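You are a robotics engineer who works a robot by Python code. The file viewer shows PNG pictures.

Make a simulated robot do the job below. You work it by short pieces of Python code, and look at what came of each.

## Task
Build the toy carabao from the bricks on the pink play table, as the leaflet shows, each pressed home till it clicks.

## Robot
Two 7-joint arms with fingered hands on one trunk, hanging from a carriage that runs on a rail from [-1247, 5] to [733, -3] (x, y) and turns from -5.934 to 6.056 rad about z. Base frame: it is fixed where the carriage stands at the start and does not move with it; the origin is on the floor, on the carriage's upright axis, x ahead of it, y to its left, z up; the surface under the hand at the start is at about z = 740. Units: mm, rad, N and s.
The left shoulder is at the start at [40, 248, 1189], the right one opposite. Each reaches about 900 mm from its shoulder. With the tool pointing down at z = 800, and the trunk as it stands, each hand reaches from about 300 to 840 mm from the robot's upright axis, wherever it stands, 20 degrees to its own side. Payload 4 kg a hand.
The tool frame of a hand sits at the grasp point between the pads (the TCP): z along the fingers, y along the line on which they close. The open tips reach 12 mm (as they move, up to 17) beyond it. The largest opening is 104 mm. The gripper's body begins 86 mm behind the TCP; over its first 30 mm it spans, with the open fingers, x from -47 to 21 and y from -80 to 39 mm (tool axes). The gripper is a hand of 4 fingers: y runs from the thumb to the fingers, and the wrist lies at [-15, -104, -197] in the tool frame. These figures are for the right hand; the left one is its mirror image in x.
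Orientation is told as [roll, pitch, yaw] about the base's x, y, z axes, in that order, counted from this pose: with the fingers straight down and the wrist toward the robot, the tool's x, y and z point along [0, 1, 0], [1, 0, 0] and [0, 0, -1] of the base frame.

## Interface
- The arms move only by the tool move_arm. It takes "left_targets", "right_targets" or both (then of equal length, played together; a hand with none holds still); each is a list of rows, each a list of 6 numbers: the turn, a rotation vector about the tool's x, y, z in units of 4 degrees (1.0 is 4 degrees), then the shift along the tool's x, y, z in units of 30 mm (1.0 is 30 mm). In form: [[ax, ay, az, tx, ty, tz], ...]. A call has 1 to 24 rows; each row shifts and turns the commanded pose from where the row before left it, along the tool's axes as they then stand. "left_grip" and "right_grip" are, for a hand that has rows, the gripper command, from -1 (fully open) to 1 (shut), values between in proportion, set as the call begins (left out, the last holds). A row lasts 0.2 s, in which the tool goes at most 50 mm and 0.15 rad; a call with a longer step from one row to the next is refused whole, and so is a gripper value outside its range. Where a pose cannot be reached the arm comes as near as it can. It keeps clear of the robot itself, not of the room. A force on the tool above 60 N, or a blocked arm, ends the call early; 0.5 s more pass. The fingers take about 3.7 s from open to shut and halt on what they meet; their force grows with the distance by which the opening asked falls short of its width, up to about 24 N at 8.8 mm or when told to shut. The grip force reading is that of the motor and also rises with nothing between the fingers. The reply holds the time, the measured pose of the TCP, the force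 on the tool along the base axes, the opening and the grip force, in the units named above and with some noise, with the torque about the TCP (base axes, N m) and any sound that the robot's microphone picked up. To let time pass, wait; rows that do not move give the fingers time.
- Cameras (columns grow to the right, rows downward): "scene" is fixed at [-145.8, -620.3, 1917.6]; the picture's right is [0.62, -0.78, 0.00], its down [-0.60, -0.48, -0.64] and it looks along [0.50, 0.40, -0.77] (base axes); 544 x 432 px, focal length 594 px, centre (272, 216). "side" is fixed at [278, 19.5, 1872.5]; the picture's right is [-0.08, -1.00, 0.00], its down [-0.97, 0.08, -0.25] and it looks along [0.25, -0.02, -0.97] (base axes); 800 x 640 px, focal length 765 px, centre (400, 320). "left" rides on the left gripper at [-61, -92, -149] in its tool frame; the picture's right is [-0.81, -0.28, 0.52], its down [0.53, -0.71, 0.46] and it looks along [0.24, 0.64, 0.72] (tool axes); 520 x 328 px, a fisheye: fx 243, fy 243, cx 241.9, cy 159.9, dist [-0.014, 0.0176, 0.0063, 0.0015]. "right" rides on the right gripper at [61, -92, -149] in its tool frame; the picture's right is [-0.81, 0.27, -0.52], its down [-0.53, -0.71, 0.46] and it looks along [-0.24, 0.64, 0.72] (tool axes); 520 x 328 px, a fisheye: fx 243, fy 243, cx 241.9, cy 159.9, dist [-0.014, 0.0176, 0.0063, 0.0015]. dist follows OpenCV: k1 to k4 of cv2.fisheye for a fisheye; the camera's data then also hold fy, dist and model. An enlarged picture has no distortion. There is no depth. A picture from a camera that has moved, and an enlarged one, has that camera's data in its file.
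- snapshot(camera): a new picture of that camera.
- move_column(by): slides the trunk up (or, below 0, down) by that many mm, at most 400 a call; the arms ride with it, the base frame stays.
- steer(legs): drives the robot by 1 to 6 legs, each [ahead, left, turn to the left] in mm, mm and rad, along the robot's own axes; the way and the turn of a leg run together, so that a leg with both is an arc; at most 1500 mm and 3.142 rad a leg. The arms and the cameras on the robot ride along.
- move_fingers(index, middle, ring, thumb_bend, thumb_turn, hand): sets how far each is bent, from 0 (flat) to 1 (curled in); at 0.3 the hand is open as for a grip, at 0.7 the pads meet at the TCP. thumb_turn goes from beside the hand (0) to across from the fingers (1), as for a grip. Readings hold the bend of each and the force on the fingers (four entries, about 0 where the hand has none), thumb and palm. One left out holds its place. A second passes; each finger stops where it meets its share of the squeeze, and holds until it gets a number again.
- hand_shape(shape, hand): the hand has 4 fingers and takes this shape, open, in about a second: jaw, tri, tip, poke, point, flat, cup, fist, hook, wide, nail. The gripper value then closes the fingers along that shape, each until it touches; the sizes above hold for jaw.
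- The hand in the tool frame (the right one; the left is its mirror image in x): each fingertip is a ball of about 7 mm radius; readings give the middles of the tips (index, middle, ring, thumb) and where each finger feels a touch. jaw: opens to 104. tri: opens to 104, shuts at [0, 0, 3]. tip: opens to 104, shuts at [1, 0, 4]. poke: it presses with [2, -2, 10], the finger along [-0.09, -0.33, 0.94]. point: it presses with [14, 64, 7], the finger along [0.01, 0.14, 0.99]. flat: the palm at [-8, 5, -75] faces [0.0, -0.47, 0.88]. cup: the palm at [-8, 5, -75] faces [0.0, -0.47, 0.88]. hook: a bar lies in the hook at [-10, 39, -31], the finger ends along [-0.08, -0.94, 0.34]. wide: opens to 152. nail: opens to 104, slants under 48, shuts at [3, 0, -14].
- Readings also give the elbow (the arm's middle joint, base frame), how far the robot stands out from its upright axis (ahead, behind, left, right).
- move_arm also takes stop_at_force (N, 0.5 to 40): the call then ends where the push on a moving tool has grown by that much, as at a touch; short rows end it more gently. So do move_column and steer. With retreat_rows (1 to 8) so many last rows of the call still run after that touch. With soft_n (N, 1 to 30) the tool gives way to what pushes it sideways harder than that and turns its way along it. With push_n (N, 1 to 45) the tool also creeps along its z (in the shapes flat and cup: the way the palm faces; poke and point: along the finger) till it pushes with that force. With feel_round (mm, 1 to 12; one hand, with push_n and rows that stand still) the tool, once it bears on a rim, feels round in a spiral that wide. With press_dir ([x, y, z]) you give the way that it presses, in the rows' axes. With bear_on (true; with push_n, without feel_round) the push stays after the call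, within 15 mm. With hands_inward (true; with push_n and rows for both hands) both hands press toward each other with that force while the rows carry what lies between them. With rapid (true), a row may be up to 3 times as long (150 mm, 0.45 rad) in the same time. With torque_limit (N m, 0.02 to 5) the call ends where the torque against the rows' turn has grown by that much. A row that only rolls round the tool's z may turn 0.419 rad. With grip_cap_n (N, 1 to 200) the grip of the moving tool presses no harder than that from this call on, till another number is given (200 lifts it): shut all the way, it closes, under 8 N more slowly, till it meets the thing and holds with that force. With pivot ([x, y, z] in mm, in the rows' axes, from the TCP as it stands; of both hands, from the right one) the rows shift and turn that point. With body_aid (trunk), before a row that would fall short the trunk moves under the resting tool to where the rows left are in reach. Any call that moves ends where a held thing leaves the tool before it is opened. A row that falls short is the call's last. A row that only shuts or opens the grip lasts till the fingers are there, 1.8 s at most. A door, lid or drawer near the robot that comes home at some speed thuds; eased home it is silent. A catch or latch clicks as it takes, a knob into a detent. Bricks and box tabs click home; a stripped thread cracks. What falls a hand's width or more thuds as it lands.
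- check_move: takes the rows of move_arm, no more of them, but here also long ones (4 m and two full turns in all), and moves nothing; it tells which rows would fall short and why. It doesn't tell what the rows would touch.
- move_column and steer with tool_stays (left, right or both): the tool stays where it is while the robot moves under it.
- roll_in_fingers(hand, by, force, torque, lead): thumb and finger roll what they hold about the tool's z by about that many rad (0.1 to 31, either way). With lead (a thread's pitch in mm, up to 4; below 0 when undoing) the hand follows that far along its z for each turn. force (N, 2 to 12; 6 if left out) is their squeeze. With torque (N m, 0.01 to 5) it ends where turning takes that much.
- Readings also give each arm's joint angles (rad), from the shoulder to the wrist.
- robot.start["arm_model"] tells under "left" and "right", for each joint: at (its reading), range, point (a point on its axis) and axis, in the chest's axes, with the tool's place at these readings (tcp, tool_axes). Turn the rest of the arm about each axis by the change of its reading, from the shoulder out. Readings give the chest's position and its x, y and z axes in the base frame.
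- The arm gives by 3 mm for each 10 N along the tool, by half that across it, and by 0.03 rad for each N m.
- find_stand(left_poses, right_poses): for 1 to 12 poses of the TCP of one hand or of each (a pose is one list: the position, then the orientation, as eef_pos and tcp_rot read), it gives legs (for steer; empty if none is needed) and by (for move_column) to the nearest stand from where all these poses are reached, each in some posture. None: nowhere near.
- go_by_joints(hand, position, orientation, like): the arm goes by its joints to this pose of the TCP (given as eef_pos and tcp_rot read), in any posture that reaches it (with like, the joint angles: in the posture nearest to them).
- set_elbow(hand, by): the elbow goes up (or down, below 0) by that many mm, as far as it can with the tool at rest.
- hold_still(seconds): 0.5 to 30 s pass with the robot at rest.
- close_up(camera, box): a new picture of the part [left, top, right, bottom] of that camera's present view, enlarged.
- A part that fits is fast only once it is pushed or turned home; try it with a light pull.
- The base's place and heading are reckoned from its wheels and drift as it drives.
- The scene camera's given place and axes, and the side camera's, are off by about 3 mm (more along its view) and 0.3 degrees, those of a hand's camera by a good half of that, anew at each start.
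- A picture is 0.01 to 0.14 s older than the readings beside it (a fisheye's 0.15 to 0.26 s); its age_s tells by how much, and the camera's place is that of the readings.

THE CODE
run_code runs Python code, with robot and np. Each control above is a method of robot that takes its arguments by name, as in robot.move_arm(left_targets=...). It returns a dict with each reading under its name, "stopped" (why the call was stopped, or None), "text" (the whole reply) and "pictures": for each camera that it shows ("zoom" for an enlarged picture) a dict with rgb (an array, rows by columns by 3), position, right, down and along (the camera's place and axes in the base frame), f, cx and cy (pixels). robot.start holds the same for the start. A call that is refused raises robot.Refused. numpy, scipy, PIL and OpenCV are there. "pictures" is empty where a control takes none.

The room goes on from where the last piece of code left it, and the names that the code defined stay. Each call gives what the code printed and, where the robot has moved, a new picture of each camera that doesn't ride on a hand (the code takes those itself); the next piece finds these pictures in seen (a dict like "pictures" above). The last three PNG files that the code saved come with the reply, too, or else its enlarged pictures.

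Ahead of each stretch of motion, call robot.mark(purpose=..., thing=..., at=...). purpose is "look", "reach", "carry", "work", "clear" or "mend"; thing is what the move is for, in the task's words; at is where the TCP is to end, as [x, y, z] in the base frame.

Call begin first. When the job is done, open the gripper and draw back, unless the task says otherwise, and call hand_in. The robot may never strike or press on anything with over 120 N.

Request:
begin()

```text
The code runs in /workdir/runs/start0.
clock: 0.0
left_eef_pos: [540.9, 353.2, 1032.2]
left_tcp_rot: [0.002, -0.001, -0.003]
left_ft_force: [0.2, -0.2, -0.2]
left_wrist_torque: [-0.01, 0.04, 0.0]
left_finger_gap: 103.9
left_finger_force: 0.1
left_shape: jaw
left_bend: [0.3, 0.3, 0.3, 0.3, 0.97]
left_finger forces: [0.1, 0.0, 0.0, 0.0, 0.1, 0.0]
left_fingertips: [[-6.2, 58.3, 3.8], [10.8, 58.7, 4.3], [27.7, 60.3, -0.8], [0.6, -59.1, 1.7]]
left_joint angles: [0.534, 0.552, 0.044, 2.002, 0.576, -1.847, 0.194]
left_elbow: [207.3, 419.7, 968.5]
right_eef_pos: [460.4, -196.0, 1025.4]
right_tcp_rot: [0.001, -0.001, 0.002]
right_ft_force: [0.3, 0.4, 1.1]
right_wrist_torque: [-0.01, -0.03, -0.03]
right_finger_gap: 103.6
right_finger_force: 0.0
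right_shape: jaw
right_bend: [0.3, 0.3, 0.3, 0.3, 0.97]
right_finger forces: [0.1, 0.1, 0.1, 0.0, 0.1, 0.0]
right_fingertips: [[5.8, 58.5, 3.0], [-10.7, 58.7, 4.1], [-27.8, 58.4, -0.5], [0.5, -59.5, 1.9]]
right_joint angles: [0.553, 0.524, -0.337, 2.344, 0.506, -2.007, 0.656]
right_elbow: [215.4, -402.4, 963.1]
trunk travel left (down, up): [-311.0, 452.0]
robot x, y, heading: [3.2, 1.2, 0.001]
stands out: [618.0, 94.0, 492.0, 476.0]
chest position: [-0.4, 1.0, 1189.5]
chest axes: [[1.0, 0.0, 0.0], [0.0, 1.0, 0.0], [0.0, 0.0, 1.0]]
at 0 s; pictures: scene, side
```

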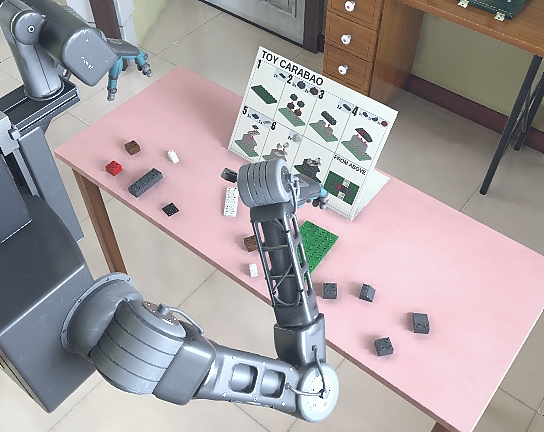

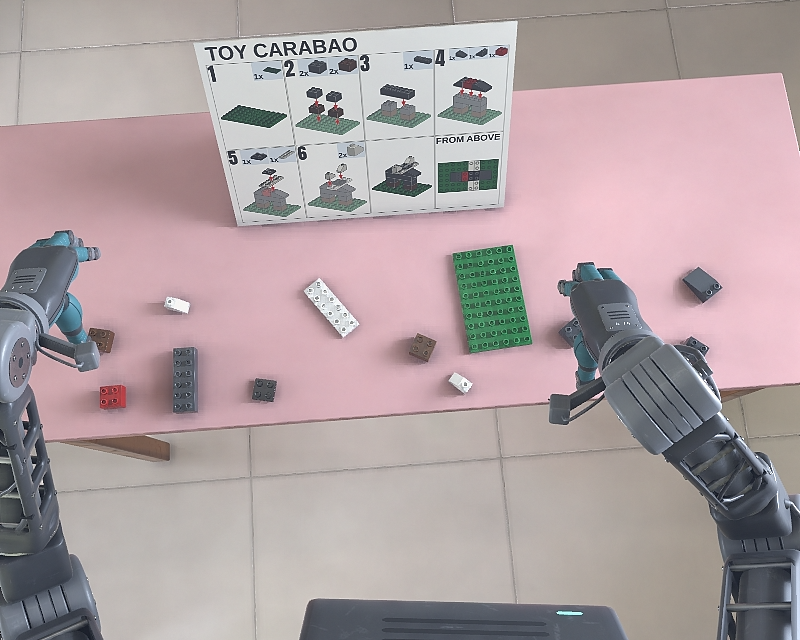

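```python
from PIL import Image
import cv2
def cu(cam, box, name):
    r = robot.close_up(camera=cam, box=box)
    p = r['pictures']['zoom']
    Image.fromarray(p['rgb']).save(name)
    print(name, p['rgb'].shape, {k:v for k,v in p.items() if k!='rgb'})
    return p
p=cu('side',[195,30,365,150],'a.png')
p=cu('side',[350,30,520,150],'b.png')
p=cu('side',[215,125,385,235],'c.png')
print(robot.start.keys())
```

```text
a.png (640, 800, 3) {'position': array([ 278. ,   19.5, 1872.5]), 'right': array([-0.0805, -0.9968,  0.    ]), 'down': array([-0.966 ,  0.078 , -0.2465]), 'along': array([ 0.2457, -0.0198, -0.9692]), 'f': 3601.2, 'cx': 964.7, 'cy': 1402.4, 'age_s': 0.118}
b.png (640, 800, 3) {'position': array([ 278. ,   19.5, 1872.5]), 'right': array([-0.0805, -0.9968,  0.    ]), 'down': array([-0.966 ,  0.078 , -0.2465]), 'along': array([ 0.2457, -0.0198, -0.9692]), 'f': 3601.2, 'cx': 235.3, 'cy': 1402.4, 'age_s': 0.118}
c.png (640, 800, 3) {'position': array([ 278. ,   19.5, 1872.5]), 'right': array([-0.0805, -0.9968,  0.    ]), 'down': array([-0.966 ,  0.078 , -0.2465]), 'along': array([ 0.2457, -0.0198, -0.9692]), 'f': 3601.2, 'cx': 870.6, 'cy': 978.8, 'age_s': 0.118}
dict_keys(['stopped', 'text', 'clock', 'left_eef_pos', 'left_tcp_rot', 'left_ft_force', 'left_wrist_torque', 'left_finger_gap', 'left_finger_force', 'left_shape', 'left_bend', 'left_finger forces', 'left_fingertips', 'left_joint angles', 'left_elbow', 'right_eef_pos', 'right_tcp_rot', 'right_ft_force', 'right_wrist_torque', 'right_finger_gap', 'right_finger_force', 'right_shape', 'right_bend', 'right_finger forces', 'right_fingertips', 'right_joint angles', 'right_elbow', 'trunk travel left (down, up)', 'robot x, y, heading', 'stands out', 'chest position', 'chest axes', 'pictures', 'arm_model'])
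at 0 s; pictures: a.png, b.png, c.png
```

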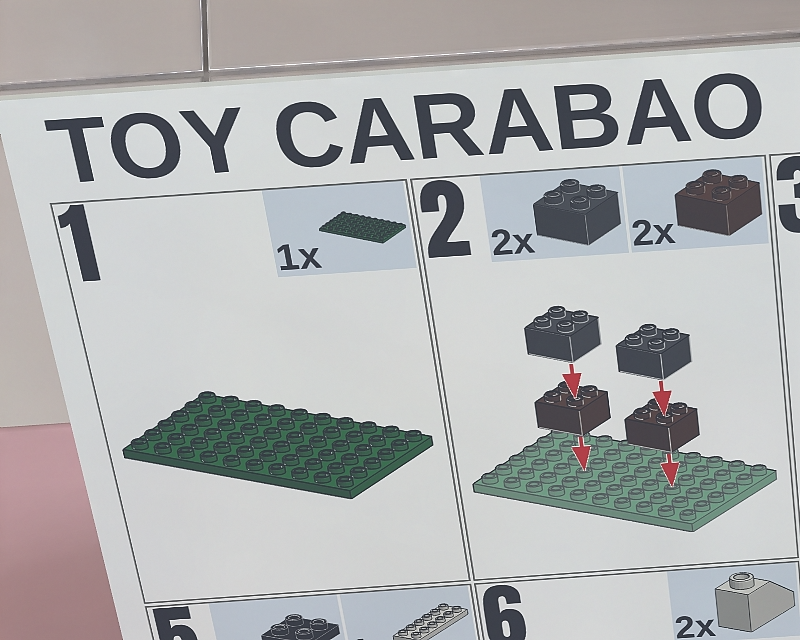

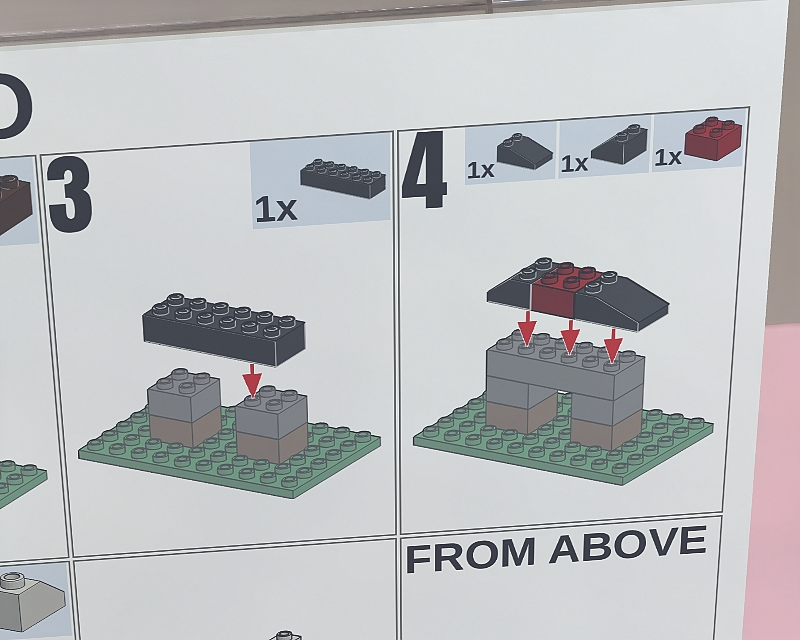

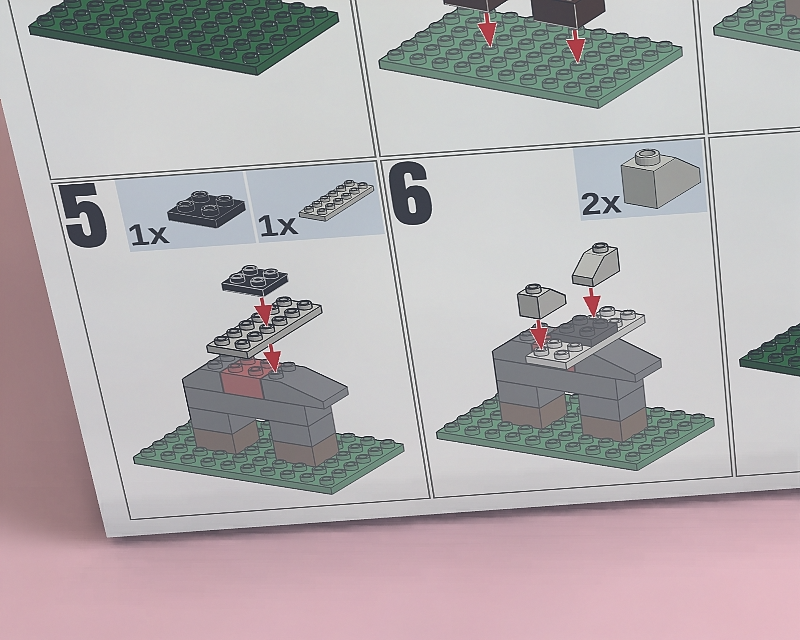

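```python
p=cu('side',[365,130,515,215],'a.png')
p=cu('side',[432,145,512,205],'b.png')
p=cu('side',[365,145,440,205],'c.png')
```

```text
a.png (640, 800, 3) {'position': array([ 278. ,   19.5, 1872.5]), 'right': array([-0.0805, -0.9968,  0.    ]), 'down': array([-0.966 ,  0.078 , -0.2465]), 'along': array([ 0.2457, -0.0198, -0.9692]), 'f': 4081.4, 'cx': 186.7, 'cy': 1106.7, 'age_s': 0.118}
b.png (640, 800, 3) {'position': array([ 278. ,   19.5, 1872.5]), 'right': array([-0.0805, -0.9968,  0.    ]), 'down': array([-0.966 ,  0.078 , -0.2465]), 'along': array([ 0.2457, -0.0198, -0.9692]), 'f': 7652.6, 'cx': -320.0, 'cy': 1770.0, 'age_s': 0.118}
c.png (640, 800, 3) {'position': array([ 278. ,   19.5, 1872.5]), 'right': array([-0.0805, -0.9968,  0.    ]), 'down': array([-0.966 ,  0.078 , -0.2465]), 'along': array([ 0.2457, -0.0198, -0.9692]), 'f': 8162.8, 'cx': 373.3, 'cy': 1866.7, 'age_s': 0.118}
at 0 s; pictures: a.png, b.png, c.png
```

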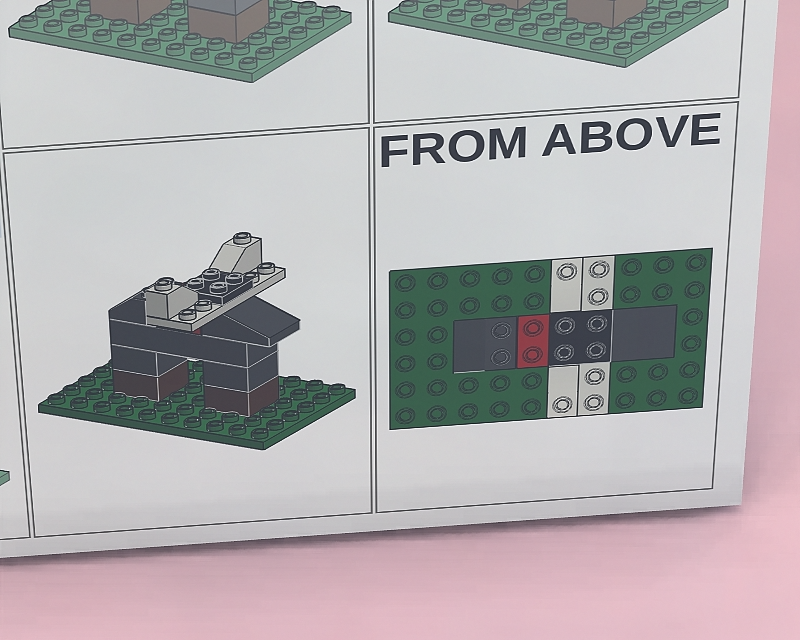

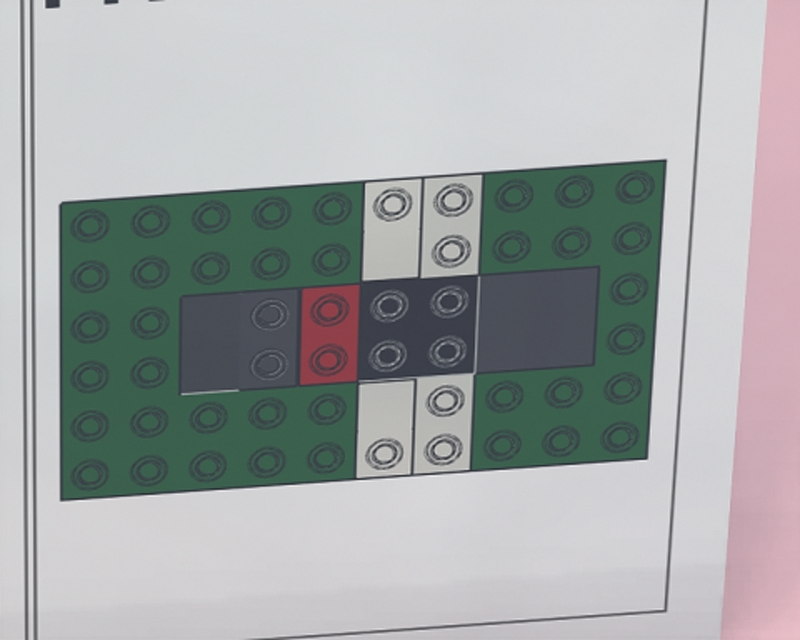

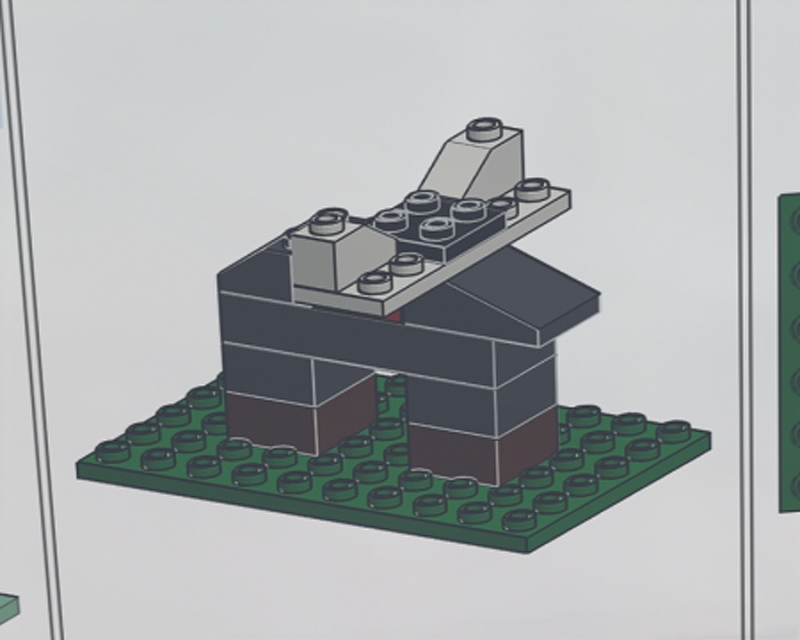

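```python
p=cu('side',[432,62,512,130],'a.png')
p=cu('side',[235,160,310,220],'b.png')
p=cu('side',[300,155,375,215],'c.png')
```

```text
a.png (640, 800, 3) {'position': array([ 278. ,   19.5, 1872.5]), 'right': array([-0.0805, -0.9968,  0.    ]), 'down': array([-0.966 ,  0.078 , -0.2465]), 'along': array([ 0.2457, -0.0198, -0.9692]), 'f': 7202.4, 'cx': -277.6, 'cy': 2428.2, 'age_s': 0.118}
b.png (640, 800, 3) {'position': array([ 278. ,   19.5, 1872.5]), 'right': array([-0.0805, -0.9968,  0.    ]), 'down': array([-0.966 ,  0.078 , -0.2465]), 'along': array([ 0.2457, -0.0198, -0.9692]), 'f': 8162.8, 'cx': 1760.0, 'cy': 1706.7, 'age_s': 0.118}
c.png (640, 800, 3) {'position': array([ 278. ,   19.5, 1872.5]), 'right': array([-0.0805, -0.9968,  0.    ]), 'down': array([-0.966 ,  0.078 , -0.2465]), 'along': array([ 0.2457, -0.0198, -0.9692]), 'f': 8162.8, 'cx': 1066.7, 'cy': 1760.0, 'age_s': 0.118}
at 0 s; pictures: a.png, b.png, c.png
```

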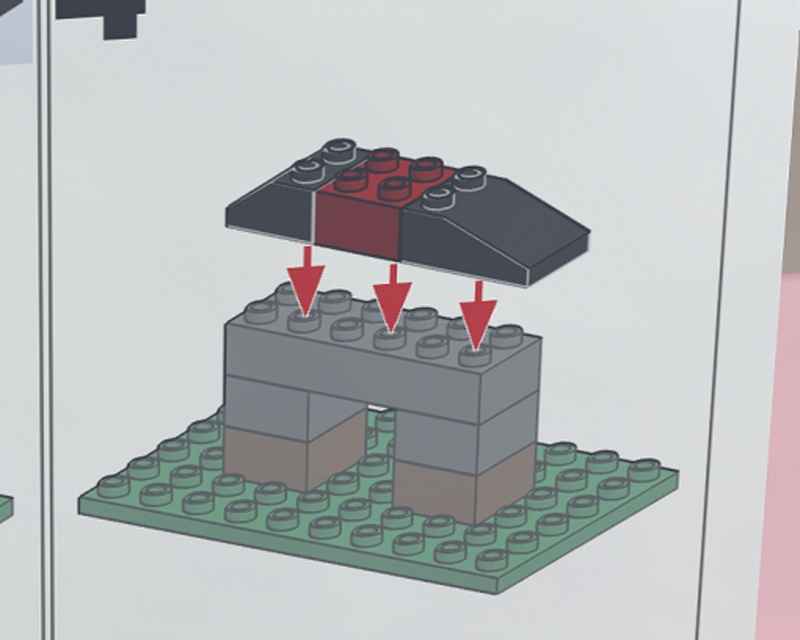

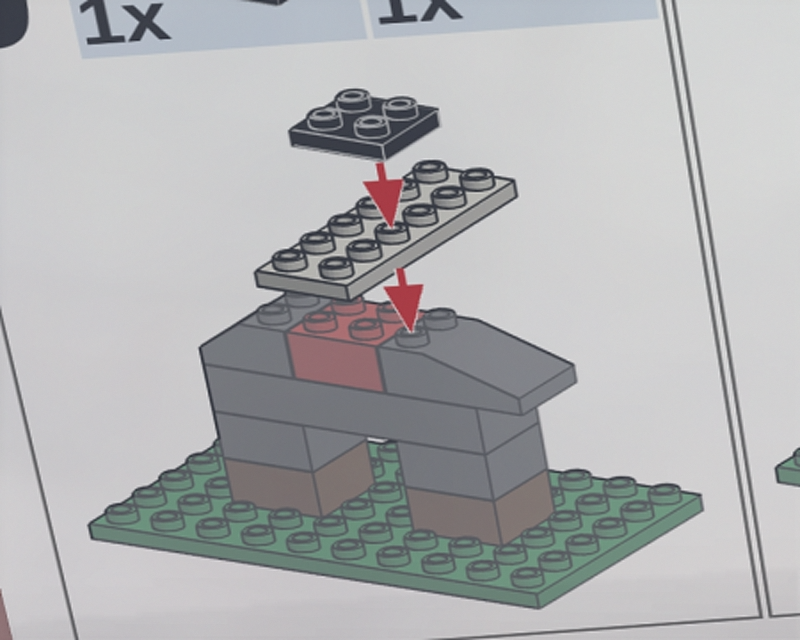

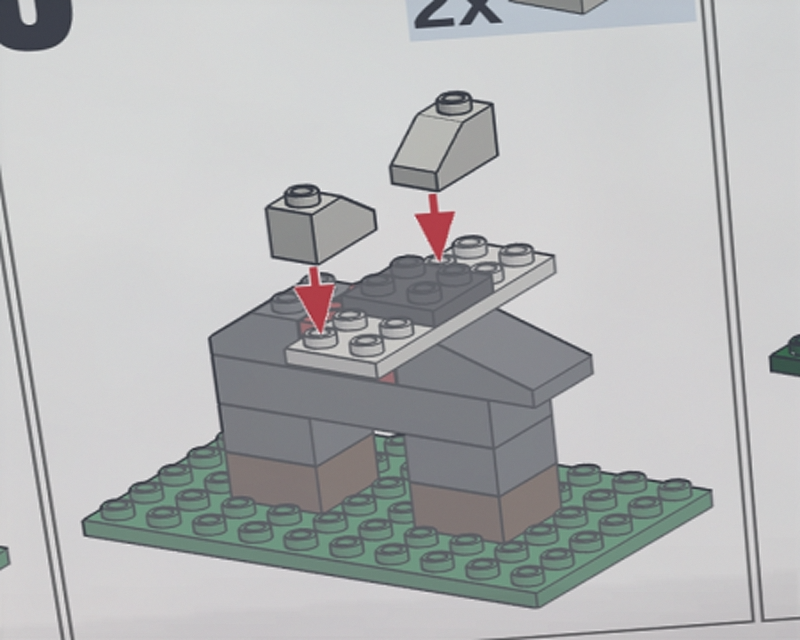

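```python
p=cu('side',[70,270,290,430],'a.png')
p=cu('side',[290,230,550,410],'b.png')
p=cu('side',[540,240,760,400],'c.png')
print(robot.start['pictures']['scene'].keys())
for k in ['scene','side']:
    print({a:b for a,b in robot.start['pictures'][k].items() if a!='rgb'})
print(robot.start['arm_model'])
```

```text
a.png (640, 800, 3) {'position': array([ 278. ,   19.5, 1872.5]), 'right': array([-0.0805, -0.9968,  0.    ]), 'down': array([-0.966 ,  0.078 , -0.2465]), 'along': array([ 0.2457, -0.0198, -0.9692]), 'f': 2782.8, 'cx': 1200.0, 'cy': 210.9, 'age_s': 0.118}
b.png (640, 800, 3) {'position': array([ 278. ,   19.5, 1872.5]), 'right': array([-0.0805, -0.9968,  0.    ]), 'down': array([-0.966 ,  0.078 , -0.2465]), 'along': array([ 0.2457, -0.0198, -0.9692]), 'f': 2354.6, 'cx': 338.5, 'cy': 320.0, 'age_s': 0.118}
c.png (640, 800, 3) {'position': array([ 278. ,   19.5, 1872.5]), 'right': array([-0.0805, -0.9968,  0.    ]), 'down': array([-0.966 ,  0.078 , -0.2465]), 'along': array([ 0.2457, -0.0198, -0.9692]), 'f': 2782.8, 'cx': -509.1, 'cy': 320.0, 'age_s': 0.118}
dict_keys(['position', 'right', 'down', 'along', 'f', 'cx', 'cy', 'age_s', 'rgb'])
{'position': array([-145.8, -620.3, 1917.6]), 'right': array([ 0.6196, -0.7849,  0.    ]), 'down': array([-0.6039, -0.4767, -0.6388]), 'along': array([ 0.5014,  0.3958, -0.7694]), 'f': 593.5, 'cx': 272.0, 'cy': 216.0, 'age_s': 0.102}
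{'position': array([ 278. ,   19.5, 1872.5]), 'right': array([-0.0805, -0.9968,  0.    ]), 'down': array([-0.966 ,  0.078 , -0.2465]), 'along': array([ 0.2457, -0.0198, -0.9692]), 'f': 765.3, 'cx': 400.0, 'cy': 320.0, 'age_s': 0.118}
{'left': {'at': [0.5339, 0.551, 0.04363, 2.00119, 0.57683, -1.84691, 0.19321], 'range': [[-1.15192, 2.96706], [-0.40143, 2.56563], [-2.56563, 2.56563], [0.03491, 2.51327], [-2.86234, 2.86234], [-2.00713, 2.00713], [-3.00197, 3.00197]], 'point': [[40.0, 176.5, 0.0], [40.0, 248.3, 0.0], [82.2, 299.2, -71.4], [206.8, 419.3, -221.7], [296.1, 413.6, -147.1], [437.2, 369.5, 40.8], [470.3, 369.5, -3.1]], 'axis': [[0.0, -1.0, 0.0], [0.8609, 0.0, 0.5088], [-0.4336, -0.5235, 0.7335], [0.3037, -0.8512, -0.428], [-0.5901, 0.1846, -0.7859], [-0.1533, -0.9814, -0.1154], [-0.6017, 0.0001, 0.7987]], 'slides': [False, False, False, False, False, False, False], 'tcp': [541.6, 354.5, -156.5], 'tool_axes': [[0.0, 1.0, -0.0001], [1.0, 0.0, -0.0001], [-0.0001, -0.0001, -1.0]]}, 'right': {'at': [0.55379, 0.52273, -0.3365, 2.34398, 0.50615, -2.00748, 0.65642], 'range': [[-1.15192, 2.96706], [-0.40143, 2.56563], [-2.56563, 2.56563], [0.03491, 2.51327], [-2.86234, 2.86234], [-2.00713, 2.00713], [-3.00197, 3.00197]], 'point': [[40.0, -176.5, 0.0], [40.0, -248.3, 0.0], [84.3, -296.9, -71.7], [215.2, -401.5, -228.1], [280.2, -344.1, -150.1], [356.3, -211.8, 33.8], [389.4, -211.8, -10.1]], 'axis': [[0.0, -1.0, 0.0], [-0.8505, 0.0, -0.5259], [0.4557, -0.4993, -0.7369], [0.0329, -0.8179, 0.5745], [0.3184, 0.5534, 0.7696], [0.4882, -0.7917, 0.3673], [0.6016, 0.0004, -0.7988]], 'slides': [False, False, False, False, False, False, False], 'tcp': [460.7, -196.7, -163.4], 'tool_axes': [[-0.0009, 1.0, -0.0002], [1.0, 0.0009, -0.0002], [-0.0002, -0.0002, -1.0]]}}
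at 0 s; pictures: a.png, b.png, c.png
```

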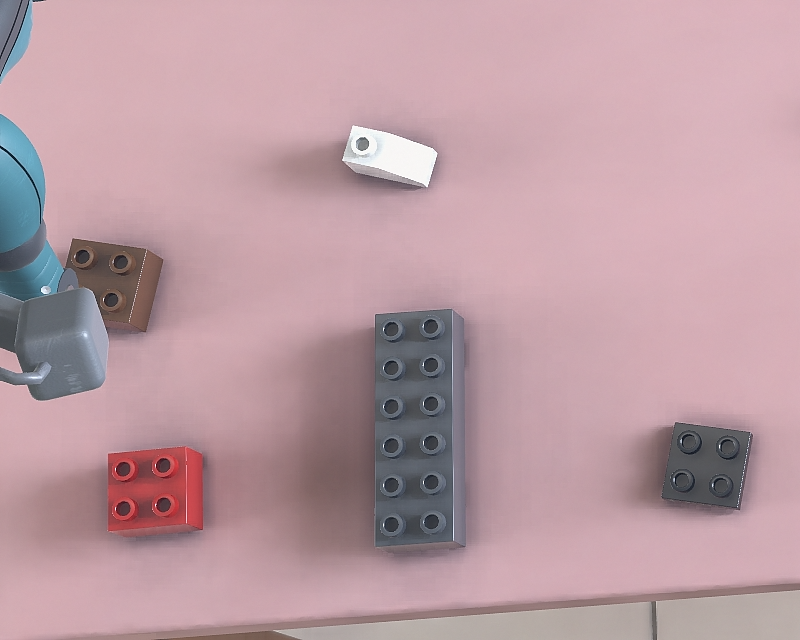

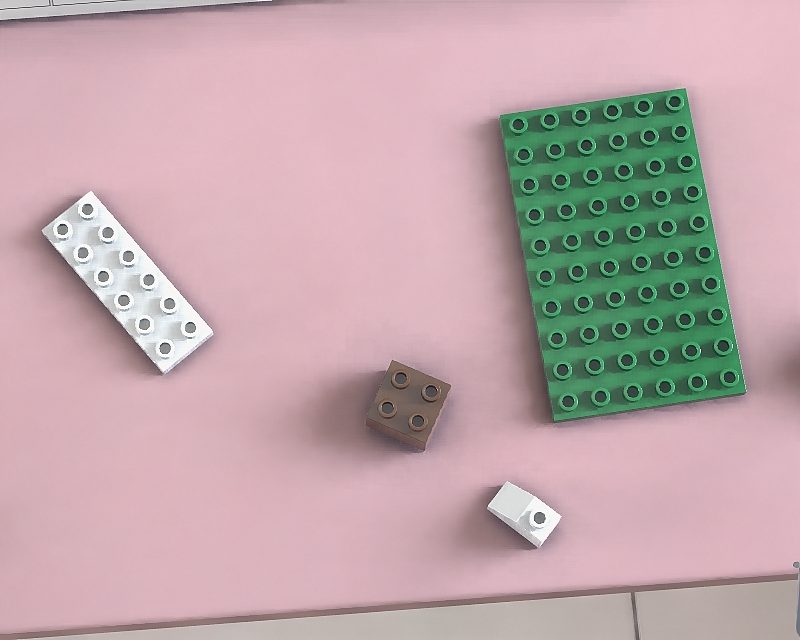

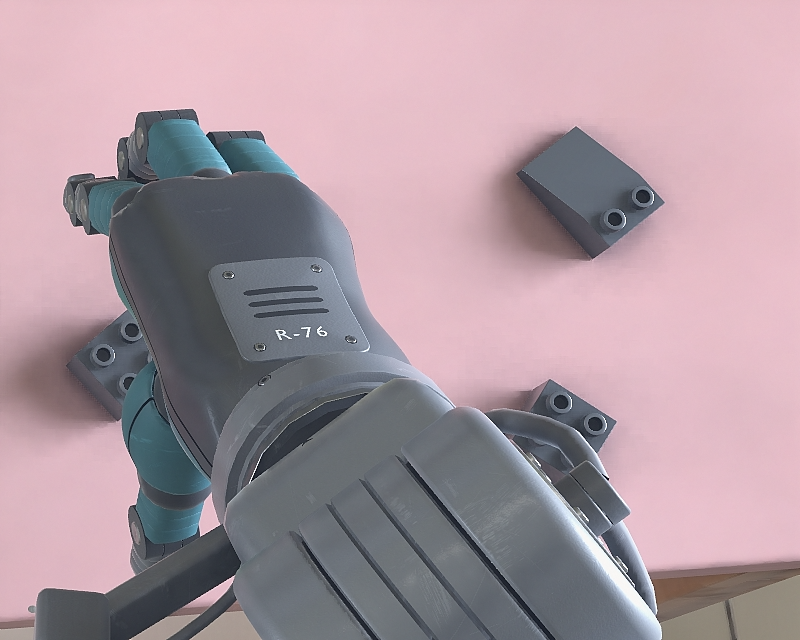

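```python
p=cu('scene',[90,125,250,235],'a.png')
p=cu('scene',[215,200,355,300],'b.png')
p=cu('scene',[305,265,445,370],'c.png')
```

```text
a.png (432, 544, 3) {'position': array([-145.8, -620.3, 1917.6]), 'right': array([ 0.6196, -0.7849,  0.    ]), 'down': array([-0.6039, -0.4767, -0.6388]), 'along': array([ 0.5014,  0.3958, -0.7694]), 'f': 2017.7, 'cx': 618.8, 'cy': 338.4, 'age_s': 0.102}
b.png (432, 544, 3) {'position': array([-145.8, -620.3, 1917.6]), 'right': array([ 0.6196, -0.7849,  0.    ]), 'down': array([-0.6039, -0.4767, -0.6388]), 'along': array([ 0.5014,  0.3958, -0.7694]), 'f': 2306.0, 'cx': 221.5, 'cy': 83.9, 'age_s': 0.102}
c.png (432, 544, 3) {'position': array([-145.8, -620.3, 1917.6]), 'right': array([ 0.6196, -0.7849,  0.    ]), 'down': array([-0.6039, -0.4767, -0.6388]), 'along': array([ 0.5014,  0.3958, -0.7694]), 'f': 2306.0, 'cx': -128.2, 'cy': -178.4, 'age_s': 0.102}
at 0 s; pictures: a.png, b.png, c.png
```

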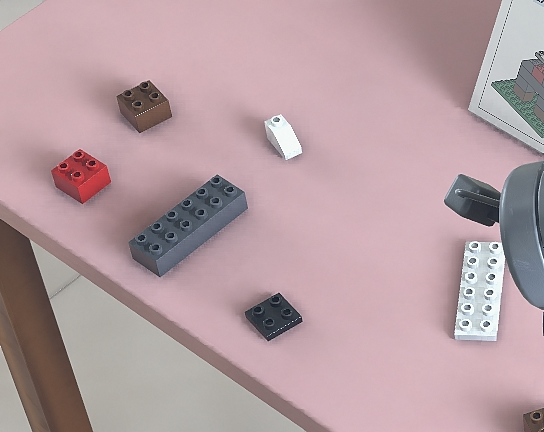

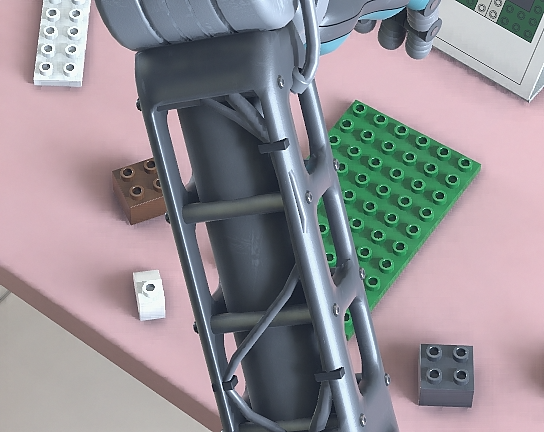

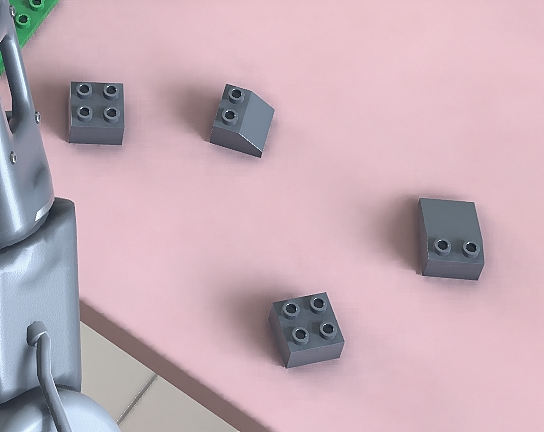

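```python
for h,n in (('left','a.png'),('right','b.png')):
    r=robot.snapshot(camera=h)
    p=r['pictures'][h]
    Image.fromarray(p['rgb']).resize((1040,656),Image.LANCZOS).save(n)
    print({a:b for a,b in p.items() if a!='rgb'})
print(r['text'])
print(r.keys())
```

```text
{'position': array([ 450.7,  293.5, 1182.9]), 'right': array([-0.2763, -0.8113, -0.5152]), 'down': array([-0.715 ,  0.5318, -0.454 ]), 'along': array([ 0.6422,  0.2429, -0.7271]), 'f': 243.0, 'cx': 241.9, 'cy': 159.9, 'fy': 243.0, 'dist': array([-0.014 ,  0.0176,  0.0063,  0.0015]), 'model': 'fisheye', 'age_s': 0.16}
{'position': array([ 368.1, -134.6, 1173.5]), 'right': array([ 0.2751, -0.8097,  0.5184]), 'down': array([-0.7134, -0.5335, -0.4545]), 'along': array([ 0.6445, -0.2447, -0.7243]), 'f': 243.0, 'cx': 241.9, 'cy': 159.9, 'fy': 243.0, 'dist': array([-0.014 ,  0.0176,  0.0063,  0.0015]), 'model': 'fisheye', 'age_s': 0.174}
taken
dict_keys(['stopped', 'text', 'taken', 'pictures'])
at 0 s; pictures: a.png, b.png
```

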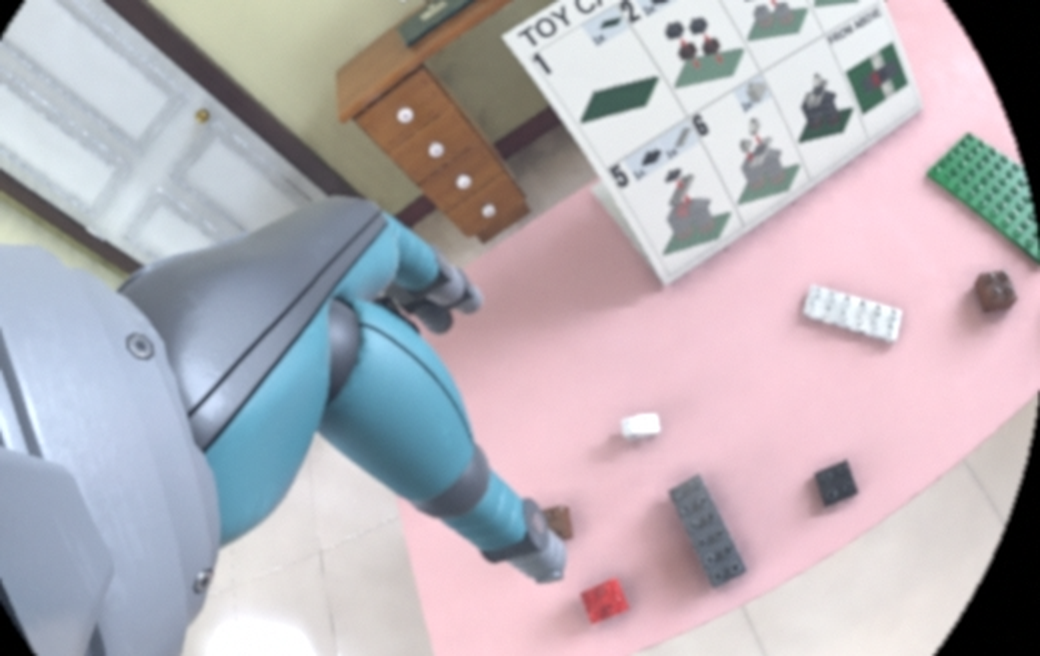

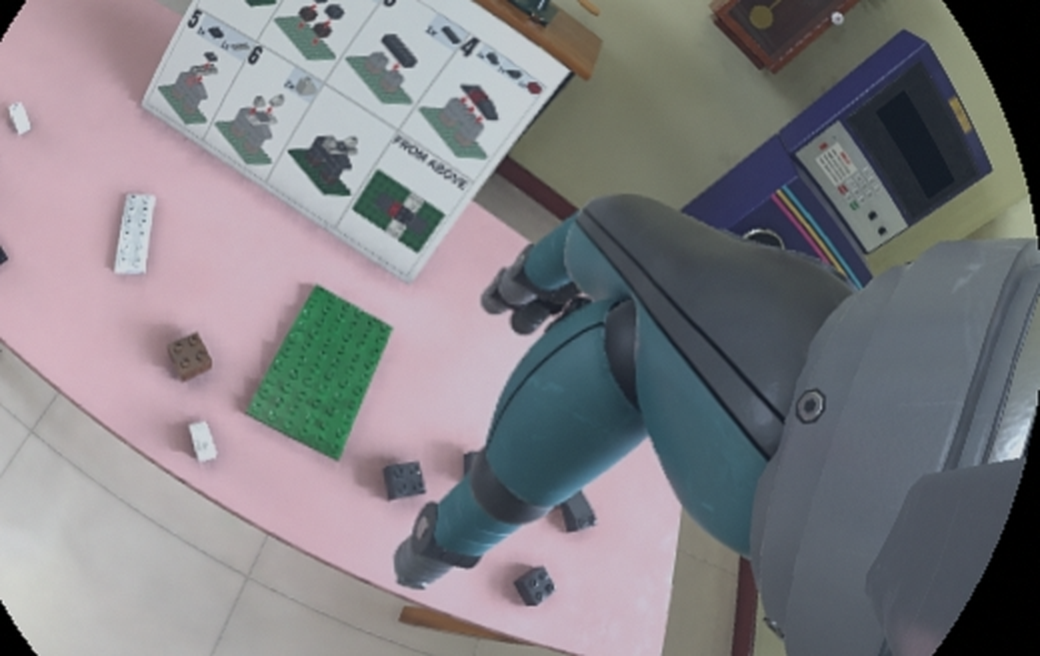

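```python
from scipy.spatial.transform import Rotation as Rot
from scipy import optimize, ndimage
from PIL import ImageDraw
def ray(p,u,v):
    d=p['along']+p['right']*(u-p['cx'])/p['f']+p['down']*(v-p['cy'])/p['f']
    return d/np.linalg.norm(d)
def hit(p,u,v,z):
    d=ray(p,u,v); return p['position']+d*(z-p['position'][2])/d[2]
def proj(p,X):
    X=np.asarray(X,float); d=X-p['position']
    x=d@p['right']; y=d@p['down']; z=d@p['along']
    if p.get('model')=='fisheye':
        r=np.hypot(x,y); th=np.arctan2(r,z); k=p['dist']
        td=th*(1+k[0]*th**2+k[1]*th**4+k[2]*th**6+k[3]*th**8)
        return np.stack([p['cx']+p['f']*td*x/r,p['cy']+p['f']*td*y/r],-1)
    return np.stack([p['cx']+p['f']*x/z,p['cy']+p['f']*y/z],-1)
CAM={k:robot.start['pictures'][k] for k in ('scene','side')}
def zoom_at(cam,X,mag=6):
    if cam in CAM: c=CAM[cam]
    else: c=robot.snapshot(camera=cam)['pictures'][cam]
    H,W=c['rgb'].shape[:2]
    u,v=proj(c,X); w=W/mag/2; h=H/mag/2
    u=min(max(u,w),W-w); v=min(max(v,h),H-h)
    return robot.close_up(camera=cam,box=[int(round(u-w)),int(round(v-h)),int(round(u+w)),int(round(v+h))])['pictures']['zoom']
def save(p,n,s=1):
    im=Image.fromarray(p['rgb'] if isinstance(p,dict) else p)
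    if s!=1: im=im.resize((int(im.width*s),int(im.height*s)),Image.LANCZOS)
    im.save(n)
S=CAM['side']
approx={'green':(492,299),'brownR':(421,347),'wsR':(460,382),'wplate':(331,307),'black':(263,389),'long':(185,380),'red':(112,397),'brownL':(101,340),'wsL':(177,305),'grey1':(572,332),'slope3':(702,285),'grey2':(696,350)}
for k,(u,v) in approx.items(): print(k,hit(S,u,v,755).round(1))
pg=zoom_at('side',hit(S,492,299,748),5.5); save(pg,'a.png')
pg2=zoom_at('right',hit(S,492,299,748),3); save(pg2,'b.png',1.5)
print({a:b for a,b in pg2.items() if a!='rgb'})
```

```text
green [ 582.8 -145.1  755. ]
brownR [517.3 -31.2 755. ]
wsR [460. -84. 755.]
wplate [589.9  99.1 755. ]
black [473.  206.2 755. ]
long [495.7 320.6 755. ]
red [479.  427.8 755. ]
brownL [566.5 445.2 755. ]
wsL [611.8 331.4 755. ]
grey1 [ 522.  -259.1  755. ]
slope3 [ 579.1 -466.6  755. ]
grey2 [ 479.7 -439.8  755. ]
{'position': array([ 368.1, -134.6, 1173.5]), 'right': array([ 0.2751, -0.8097,  0.5184]), 'down': array([-0.7134, -0.5335, -0.4545]), 'along': array([ 0.6445, -0.2447, -0.7243]), 'f': 591.4, 'cx': 499.3, 'cy': 186.6, 'age_s': 0.174}
at 0 s; pictures: a.png, b.png
```

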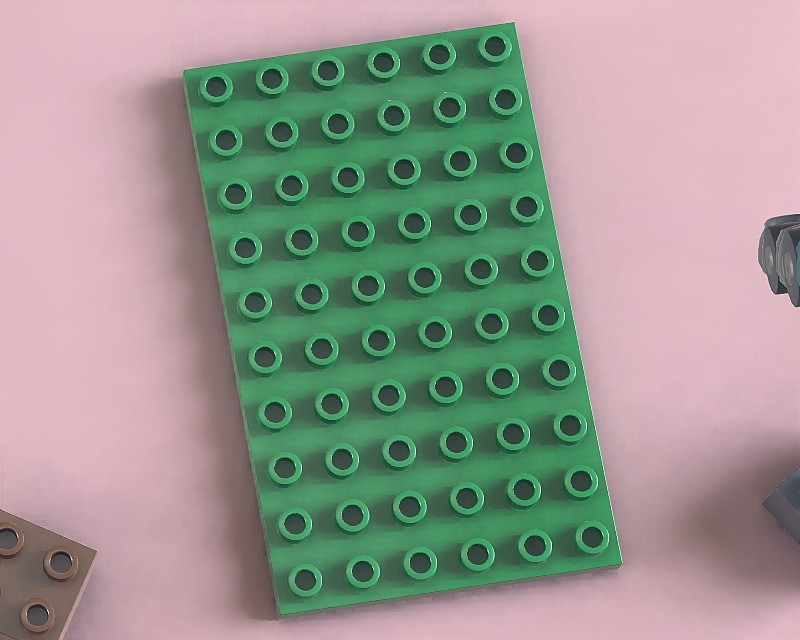

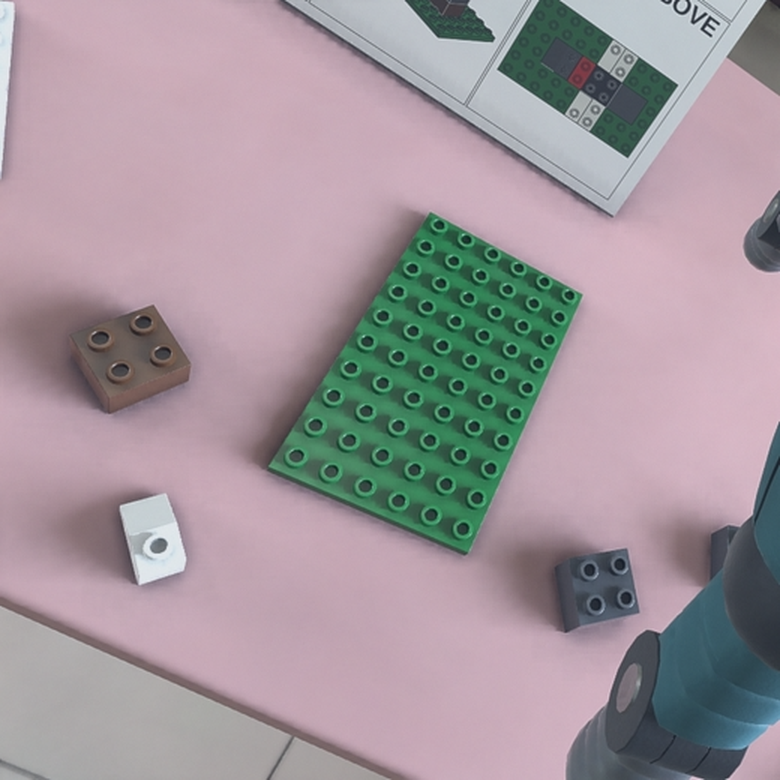

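```python
def ortho(p,C,half=30,res=0.2,yaw=0.0):
    # rows: -x (up = +x), cols: -y (left = +y)
    n=int(round(half/res)); g=np.arange(-n,n+1)*res
    A,B=np.meshgrid(-g,-g,indexing='ij')
    c,s=np.cos(yaw),np.sin(yaw)
    X=np.stack([C[0]+c*A-s*B,C[1]+s*A+c*B,np.full_like(A,C[2])],-1)
    uv=proj(p,X).astype(np.float32)-0.5
    return cv2.remap(p['rgb'],uv[...,0],uv[...,1],cv2.INTER_CUBIC),X
def stud_score(img,res,r0=2.85):
    g=np.log(img.astype(np.float32).mean(2)+15)
    n=int(5/res); a=np.arange(-n,n+1)*res; R=np.hypot(*np.meshgrid(a,a))
    gx=cv2.Sobel(cv2.GaussianBlur(g,(0,0),0.25/res),cv2.CV_32F,1,0); gy=cv2.Sobel(cv2.GaussianBlur(g,(0,0),0.25/res),cv2.CV_32F,0,1)
    m=np.hypot(gx,gy); k=1/(m+0.4*res/0.2*0.3); gx*=k; gy*=k
    U,V=np.meshgrid(a,a); w=np.exp(-(R-r0)**2/(2*0.2**2)); w/=w.sum()
    return cv2.filter2D(gx,-1,(w*U/(R+1e-9)).astype(np.float32))+cv2.filter2D(gy,-1,(w*V/(R+1e-9)).astype(np.float32))
def find_studs(p,C,half=30,res=0.15,thr=0.4,r0=2.85):
    img,X=ortho(p,C,half,res); sc=stud_score(img,res,r0)
    mx=ndimage.maximum_filter(sc,size=int(10/res)); out=[]
    for i,j in zip(*np.where((sc==mx)&(sc>thr))):
        if 1<=i<sc.shape[0]-1 and 1<=j<sc.shape[1]-1:
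            di=0.5*(sc[i-1,j]-sc[i+1,j])/(sc[i-1,j]-2*sc[i,j]+sc[i+1,j]); dj=0.5*(sc[i,j-1]-sc[i,j+1])/(sc[i,j-1]-2*sc[i,j]+sc[i,j+1])
            P=X[i,j]-np.array([di*res,dj*res,0]); out.append((P,float(sc[i,j]),(j+dj,i+di)))
    im=img.copy()
    for P,s,(j,i) in out: cv2.circle(im,(int(round(j*16)),int(round(i*16))),int(r0/res*16),(255,255,0),1,cv2.LINE_AA,4)
    return out,im
o,im=find_studs(pg,[583,-145,750],100,0.2); save(im,'a.png')
print(len(o)); 
P=np.array([a[0] for a in o]); print(np.c_[P,[a[1] for a in o]].round(2))
```

```text
73
[[ 6.6202e+02 -1.8158e+02  7.5000e+02  8.8000e-01]
 [ 6.6087e+02 -1.6561e+02  7.5000e+02  8.7000e-01]
 [ 6.5974e+02 -9.5670e+01  7.5000e+02  4.3000e-01]
 [ 6.5975e+02 -1.4966e+02  7.5000e+02  8.7000e-01]
 [ 6.5862e+02 -1.3370e+02  7.5000e+02  8.6000e-01]
 [ 6.5748e+02 -1.1772e+02  7.5000e+02  8.4000e-01]
 [ 6.5635e+02 -1.0176e+02  7.5000e+02  8.4000e-01]
 [ 6.5487e+02 -1.2789e+02  7.5000e+02  4.0000e-01]
 [ 6.4605e+02 -1.8271e+02  7.5000e+02  8.6000e-01]
 [ 6.4491e+02 -1.6675e+02  7.5000e+02  8.5000e-01]
 [ 6.4379e+02 -1.5081e+02  7.5000e+02  8.7000e-01]
 [ 6.4265e+02 -1.3483e+02  7.5000e+02  8.5000e-01]
 [ 6.4151e+02 -1.1888e+02  7.5000e+02  8.4000e-01]
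 [ 6.4040e+02 -1.0291e+02  7.5000e+02  8.4000e-01]
 [ 6.3007e+02 -1.8383e+02  7.5000e+02  8.6000e-01]
 [ 6.2892e+02 -1.6786e+02  7.5000e+02  8.6000e-01]
 [ 6.2783e+02 -1.5192e+02  7.5000e+02  8.6000e-01]
 [ 6.2743e+02 -1.7716e+02  7.5000e+02  4.3000e-01]
 [ 6.2669e+02 -1.3594e+02  7.5000e+02  8.6000e-01]
 [ 6.2630e+02 -1.6125e+02  7.5000e+02  4.0000e-01]
 [ 6.2553e+02 -1.1997e+02  7.5000e+02  8.4000e-01]
 [ 6.2442e+02 -1.0404e+02  7.5000e+02  8.5000e-01]
 [ 6.1411e+02 -1.8495e+02  7.5000e+02  8.6000e-01]
 [ 6.1299e+02 -1.6900e+02  7.5000e+02  8.7000e-01]
 [ 6.1184e+02 -1.5303e+02  7.5000e+02  8.5000e-01]
 [ 6.1070e+02 -1.3709e+02  7.5000e+02  8.3000e-01]
 [ 6.0959e+02 -1.2113e+02  7.5000e+02  8.5000e-01]
 [ 6.0847e+02 -1.0514e+02  7.5000e+02  8.5000e-01]
 [ 5.9817e+02 -1.8609e+02  7.5000e+02  8.5000e-01]
 [ 5.9704e+02 -1.7011e+02  7.5000e+02  8.6000e-01]
 [ 5.9587e+02 -1.5415e+02  7.5000e+02  8.5000e-01]
 [ 5.9477e+02 -1.3820e+02  7.5000e+02  8.6000e-01]
 [ 5.9365e+02 -1.2225e+02  7.5000e+02  8.5000e-01]
 [ 5.9250e+02 -1.0628e+02  7.5000e+02  8.3000e-01]
 [ 5.9013e+02 -1.1632e+02  7.5000e+02  4.1000e-01]
 [ 5.8222e+02 -1.8720e+02  7.5000e+02  8.7000e-01]
 [ 5.8106e+02 -1.7125e+02  7.5000e+02  8.6000e-01]
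 [ 5.7996e+02 -1.5528e+02  7.5000e+02  8.6000e-01]
 [ 5.7913e+02 -1.6440e+02  7.5000e+02  4.2000e-01]
 [ 5.7879e+02 -1.3935e+02  7.5000e+02  8.4000e-01]
 [ 5.7768e+02 -1.2338e+02  7.5000e+02  8.4000e-01]
 [ 5.7657e+02 -1.0740e+02  7.5000e+02  8.4000e-01]
 [ 5.6625e+02 -1.8837e+02  7.5000e+02  8.7000e-01]
 [ 5.6509e+02 -1.7239e+02  7.5000e+02  8.5000e-01]
 [ 5.6401e+02 -1.5642e+02  7.5000e+02  8.5000e-01]
 [ 5.6398e+02 -1.8161e+02  7.5000e+02  4.2000e-01]
 [ 5.6286e+02 -1.4043e+02  7.5000e+02  8.4000e-01]
 [ 5.6172e+02 -1.2449e+02  7.5000e+02  8.3000e-01]
 [ 5.6059e+02 -1.0853e+02  7.5000e+02  8.4000e-01]
 [ 5.5027e+02 -1.8947e+02  7.5000e+02  8.5000e-01]
 [ 5.4914e+02 -1.7352e+02  7.5000e+02  8.4000e-01]
 [ 5.4802e+02 -1.5753e+02  7.5000e+02  8.5000e-01]
 [ 5.4773e+02 -1.8310e+02  7.5000e+02  4.1000e-01]
 [ 5.4690e+02 -1.4159e+02  7.5000e+02  8.5000e-01]
 [ 5.4685e+02 -1.6690e+02  7.5000e+02  4.3000e-01]
 [ 5.4577e+02 -1.2563e+02  7.5000e+02  8.4000e-01]
 [ 5.4579e+02 -1.5078e+02  7.5000e+02  4.2000e-01]
 [ 5.4464e+02 -1.0966e+02  7.5000e+02  8.3000e-01]
 [ 5.3434e+02 -1.9058e+02  7.5000e+02  8.5000e-01]
 [ 5.3318e+02 -1.7463e+02  7.5000e+02  8.6000e-01]
 [ 5.3206e+02 -1.5867e+02  7.5000e+02  8.4000e-01]
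 [ 5.3091e+02 -1.4272e+02  7.5000e+02  8.3000e-01]
 [ 5.3101e+02 -1.6788e+02  7.5000e+02  4.1000e-01]
 [ 5.2979e+02 -1.2678e+02  7.5000e+02  8.4000e-01]
 [ 5.2867e+02 -1.1080e+02  7.5000e+02  8.4000e-01]
 [ 5.2317e+02 -4.5840e+01  7.5000e+02  4.3000e-01]
 [ 5.1836e+02 -1.9173e+02  7.5000e+02  8.6000e-01]
 [ 5.1725e+02 -1.7576e+02  7.5000e+02  8.6000e-01]
 [ 5.1609e+02 -1.5982e+02  7.5000e+02  8.4000e-01]
 [ 5.1499e+02 -1.4388e+02  7.5000e+02  8.5000e-01]
 [ 5.1503e+02 -1.6909e+02  7.5000e+02  4.0000e-01]
 [ 5.1385e+02 -1.2790e+02  7.5000e+02  8.3000e-01]
 [ 5.1271e+02 -1.1196e+02  7.5000e+02  8.4000e-01]]
at 0 s; pictures: a.png
```

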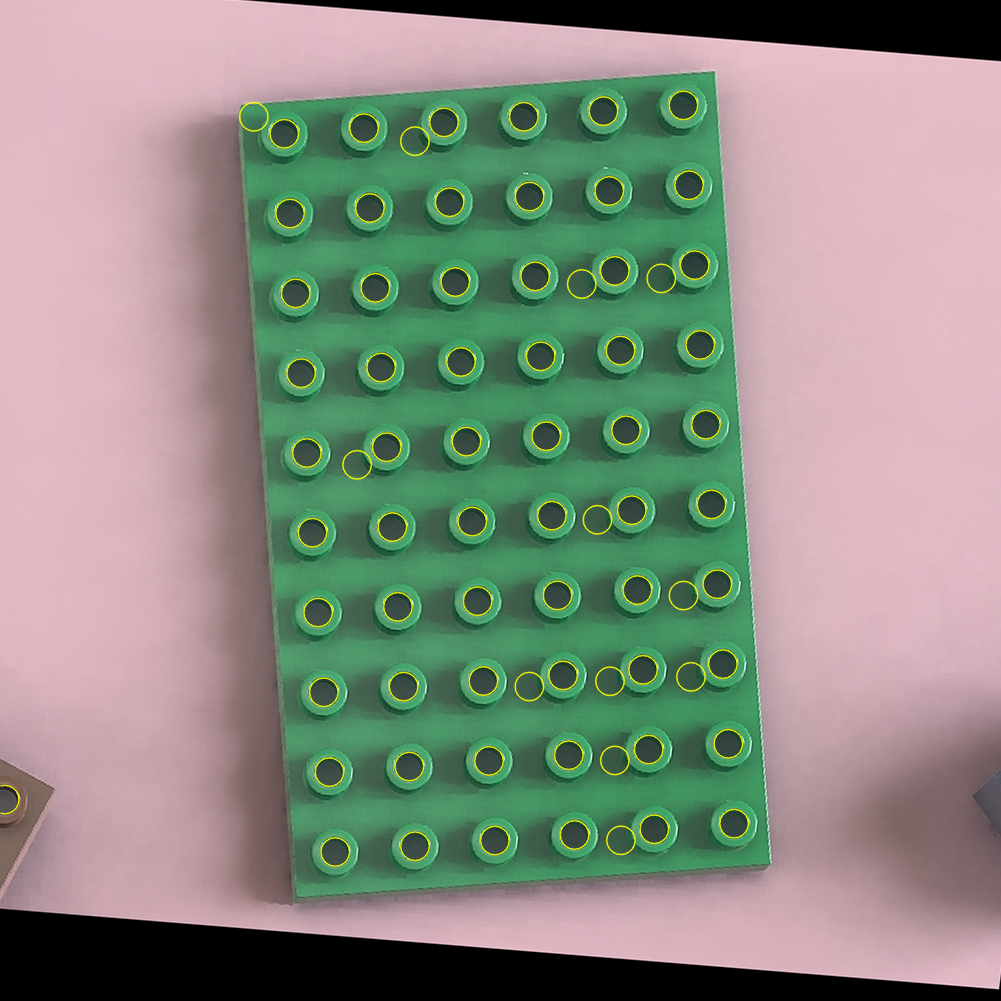

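```python
np.set_printoptions(suppress=True,precision=2,linewidth=160)
ZT={'green':750,'wplate':750,'black':750}
cen={k:hit(S,u,v,755) for k,(u,v) in approx.items()}
cen['slope2']=hit(CAM['scene'],367,292,755); cen['grey1']=hit(CAM['scene'],330,290,755); cen['grey2']=hit(CAM['scene'],383,346,755)
for k in cen: cen[k][2]=ZT.get(k,762.8)
HALF={'green':100,'wplate':58,'long':58}
Z0={}; D0={}
def sheet(ims,n,w=4,s=250):
    rows=(len(ims)+w-1)//w; out=np.zeros((rows*s,w*s,3),np.uint8)
    for i,(t,im) in enumerate(ims):
        a=cv2.resize(im,(s,s),interpolation=cv2.INTER_AREA); cv2.putText(a,t,(3,14),0,0.5,(0,0,255),1)
        out[i//w*s:(i//w+1)*s,i%w*s:(i%w+1)*s]=a
    save(out,n)
for cam,n in (('side','a.png'),('scene','b.png')):
    ims=[]
    for k,C in cen.items():
        p=zoom_at(cam,C,5.5 if k=='green' else 6); Z0[cam,k]=p
        o,im=find_studs(p,C,HALF.get(k,32),0.15,0.52); D0[cam,k]=o; ims.append((k+' %d'%len(o),im))
    sheet(ims,n)
ims=[]
for cam,ks in (('right',['green','brownR','wsR','wplate','grey1','grey2']),('left',['red','long','black','wsL','wplate','brownR'])):
    for k in ks:
        C=cen[k]; p=zoom_at(cam,C,3 if k=='green' else 4.5); Z0[cam,k]=p
        o,im=find_studs(p,C,HALF.get(k,32),0.15,0.52); D0[cam,k]=o; ims.append((cam+k+' %d'%len(o),im))
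sheet(ims,'c.png')
```

```text
at 0 s; pictures: a.png, b.png, c.png
```

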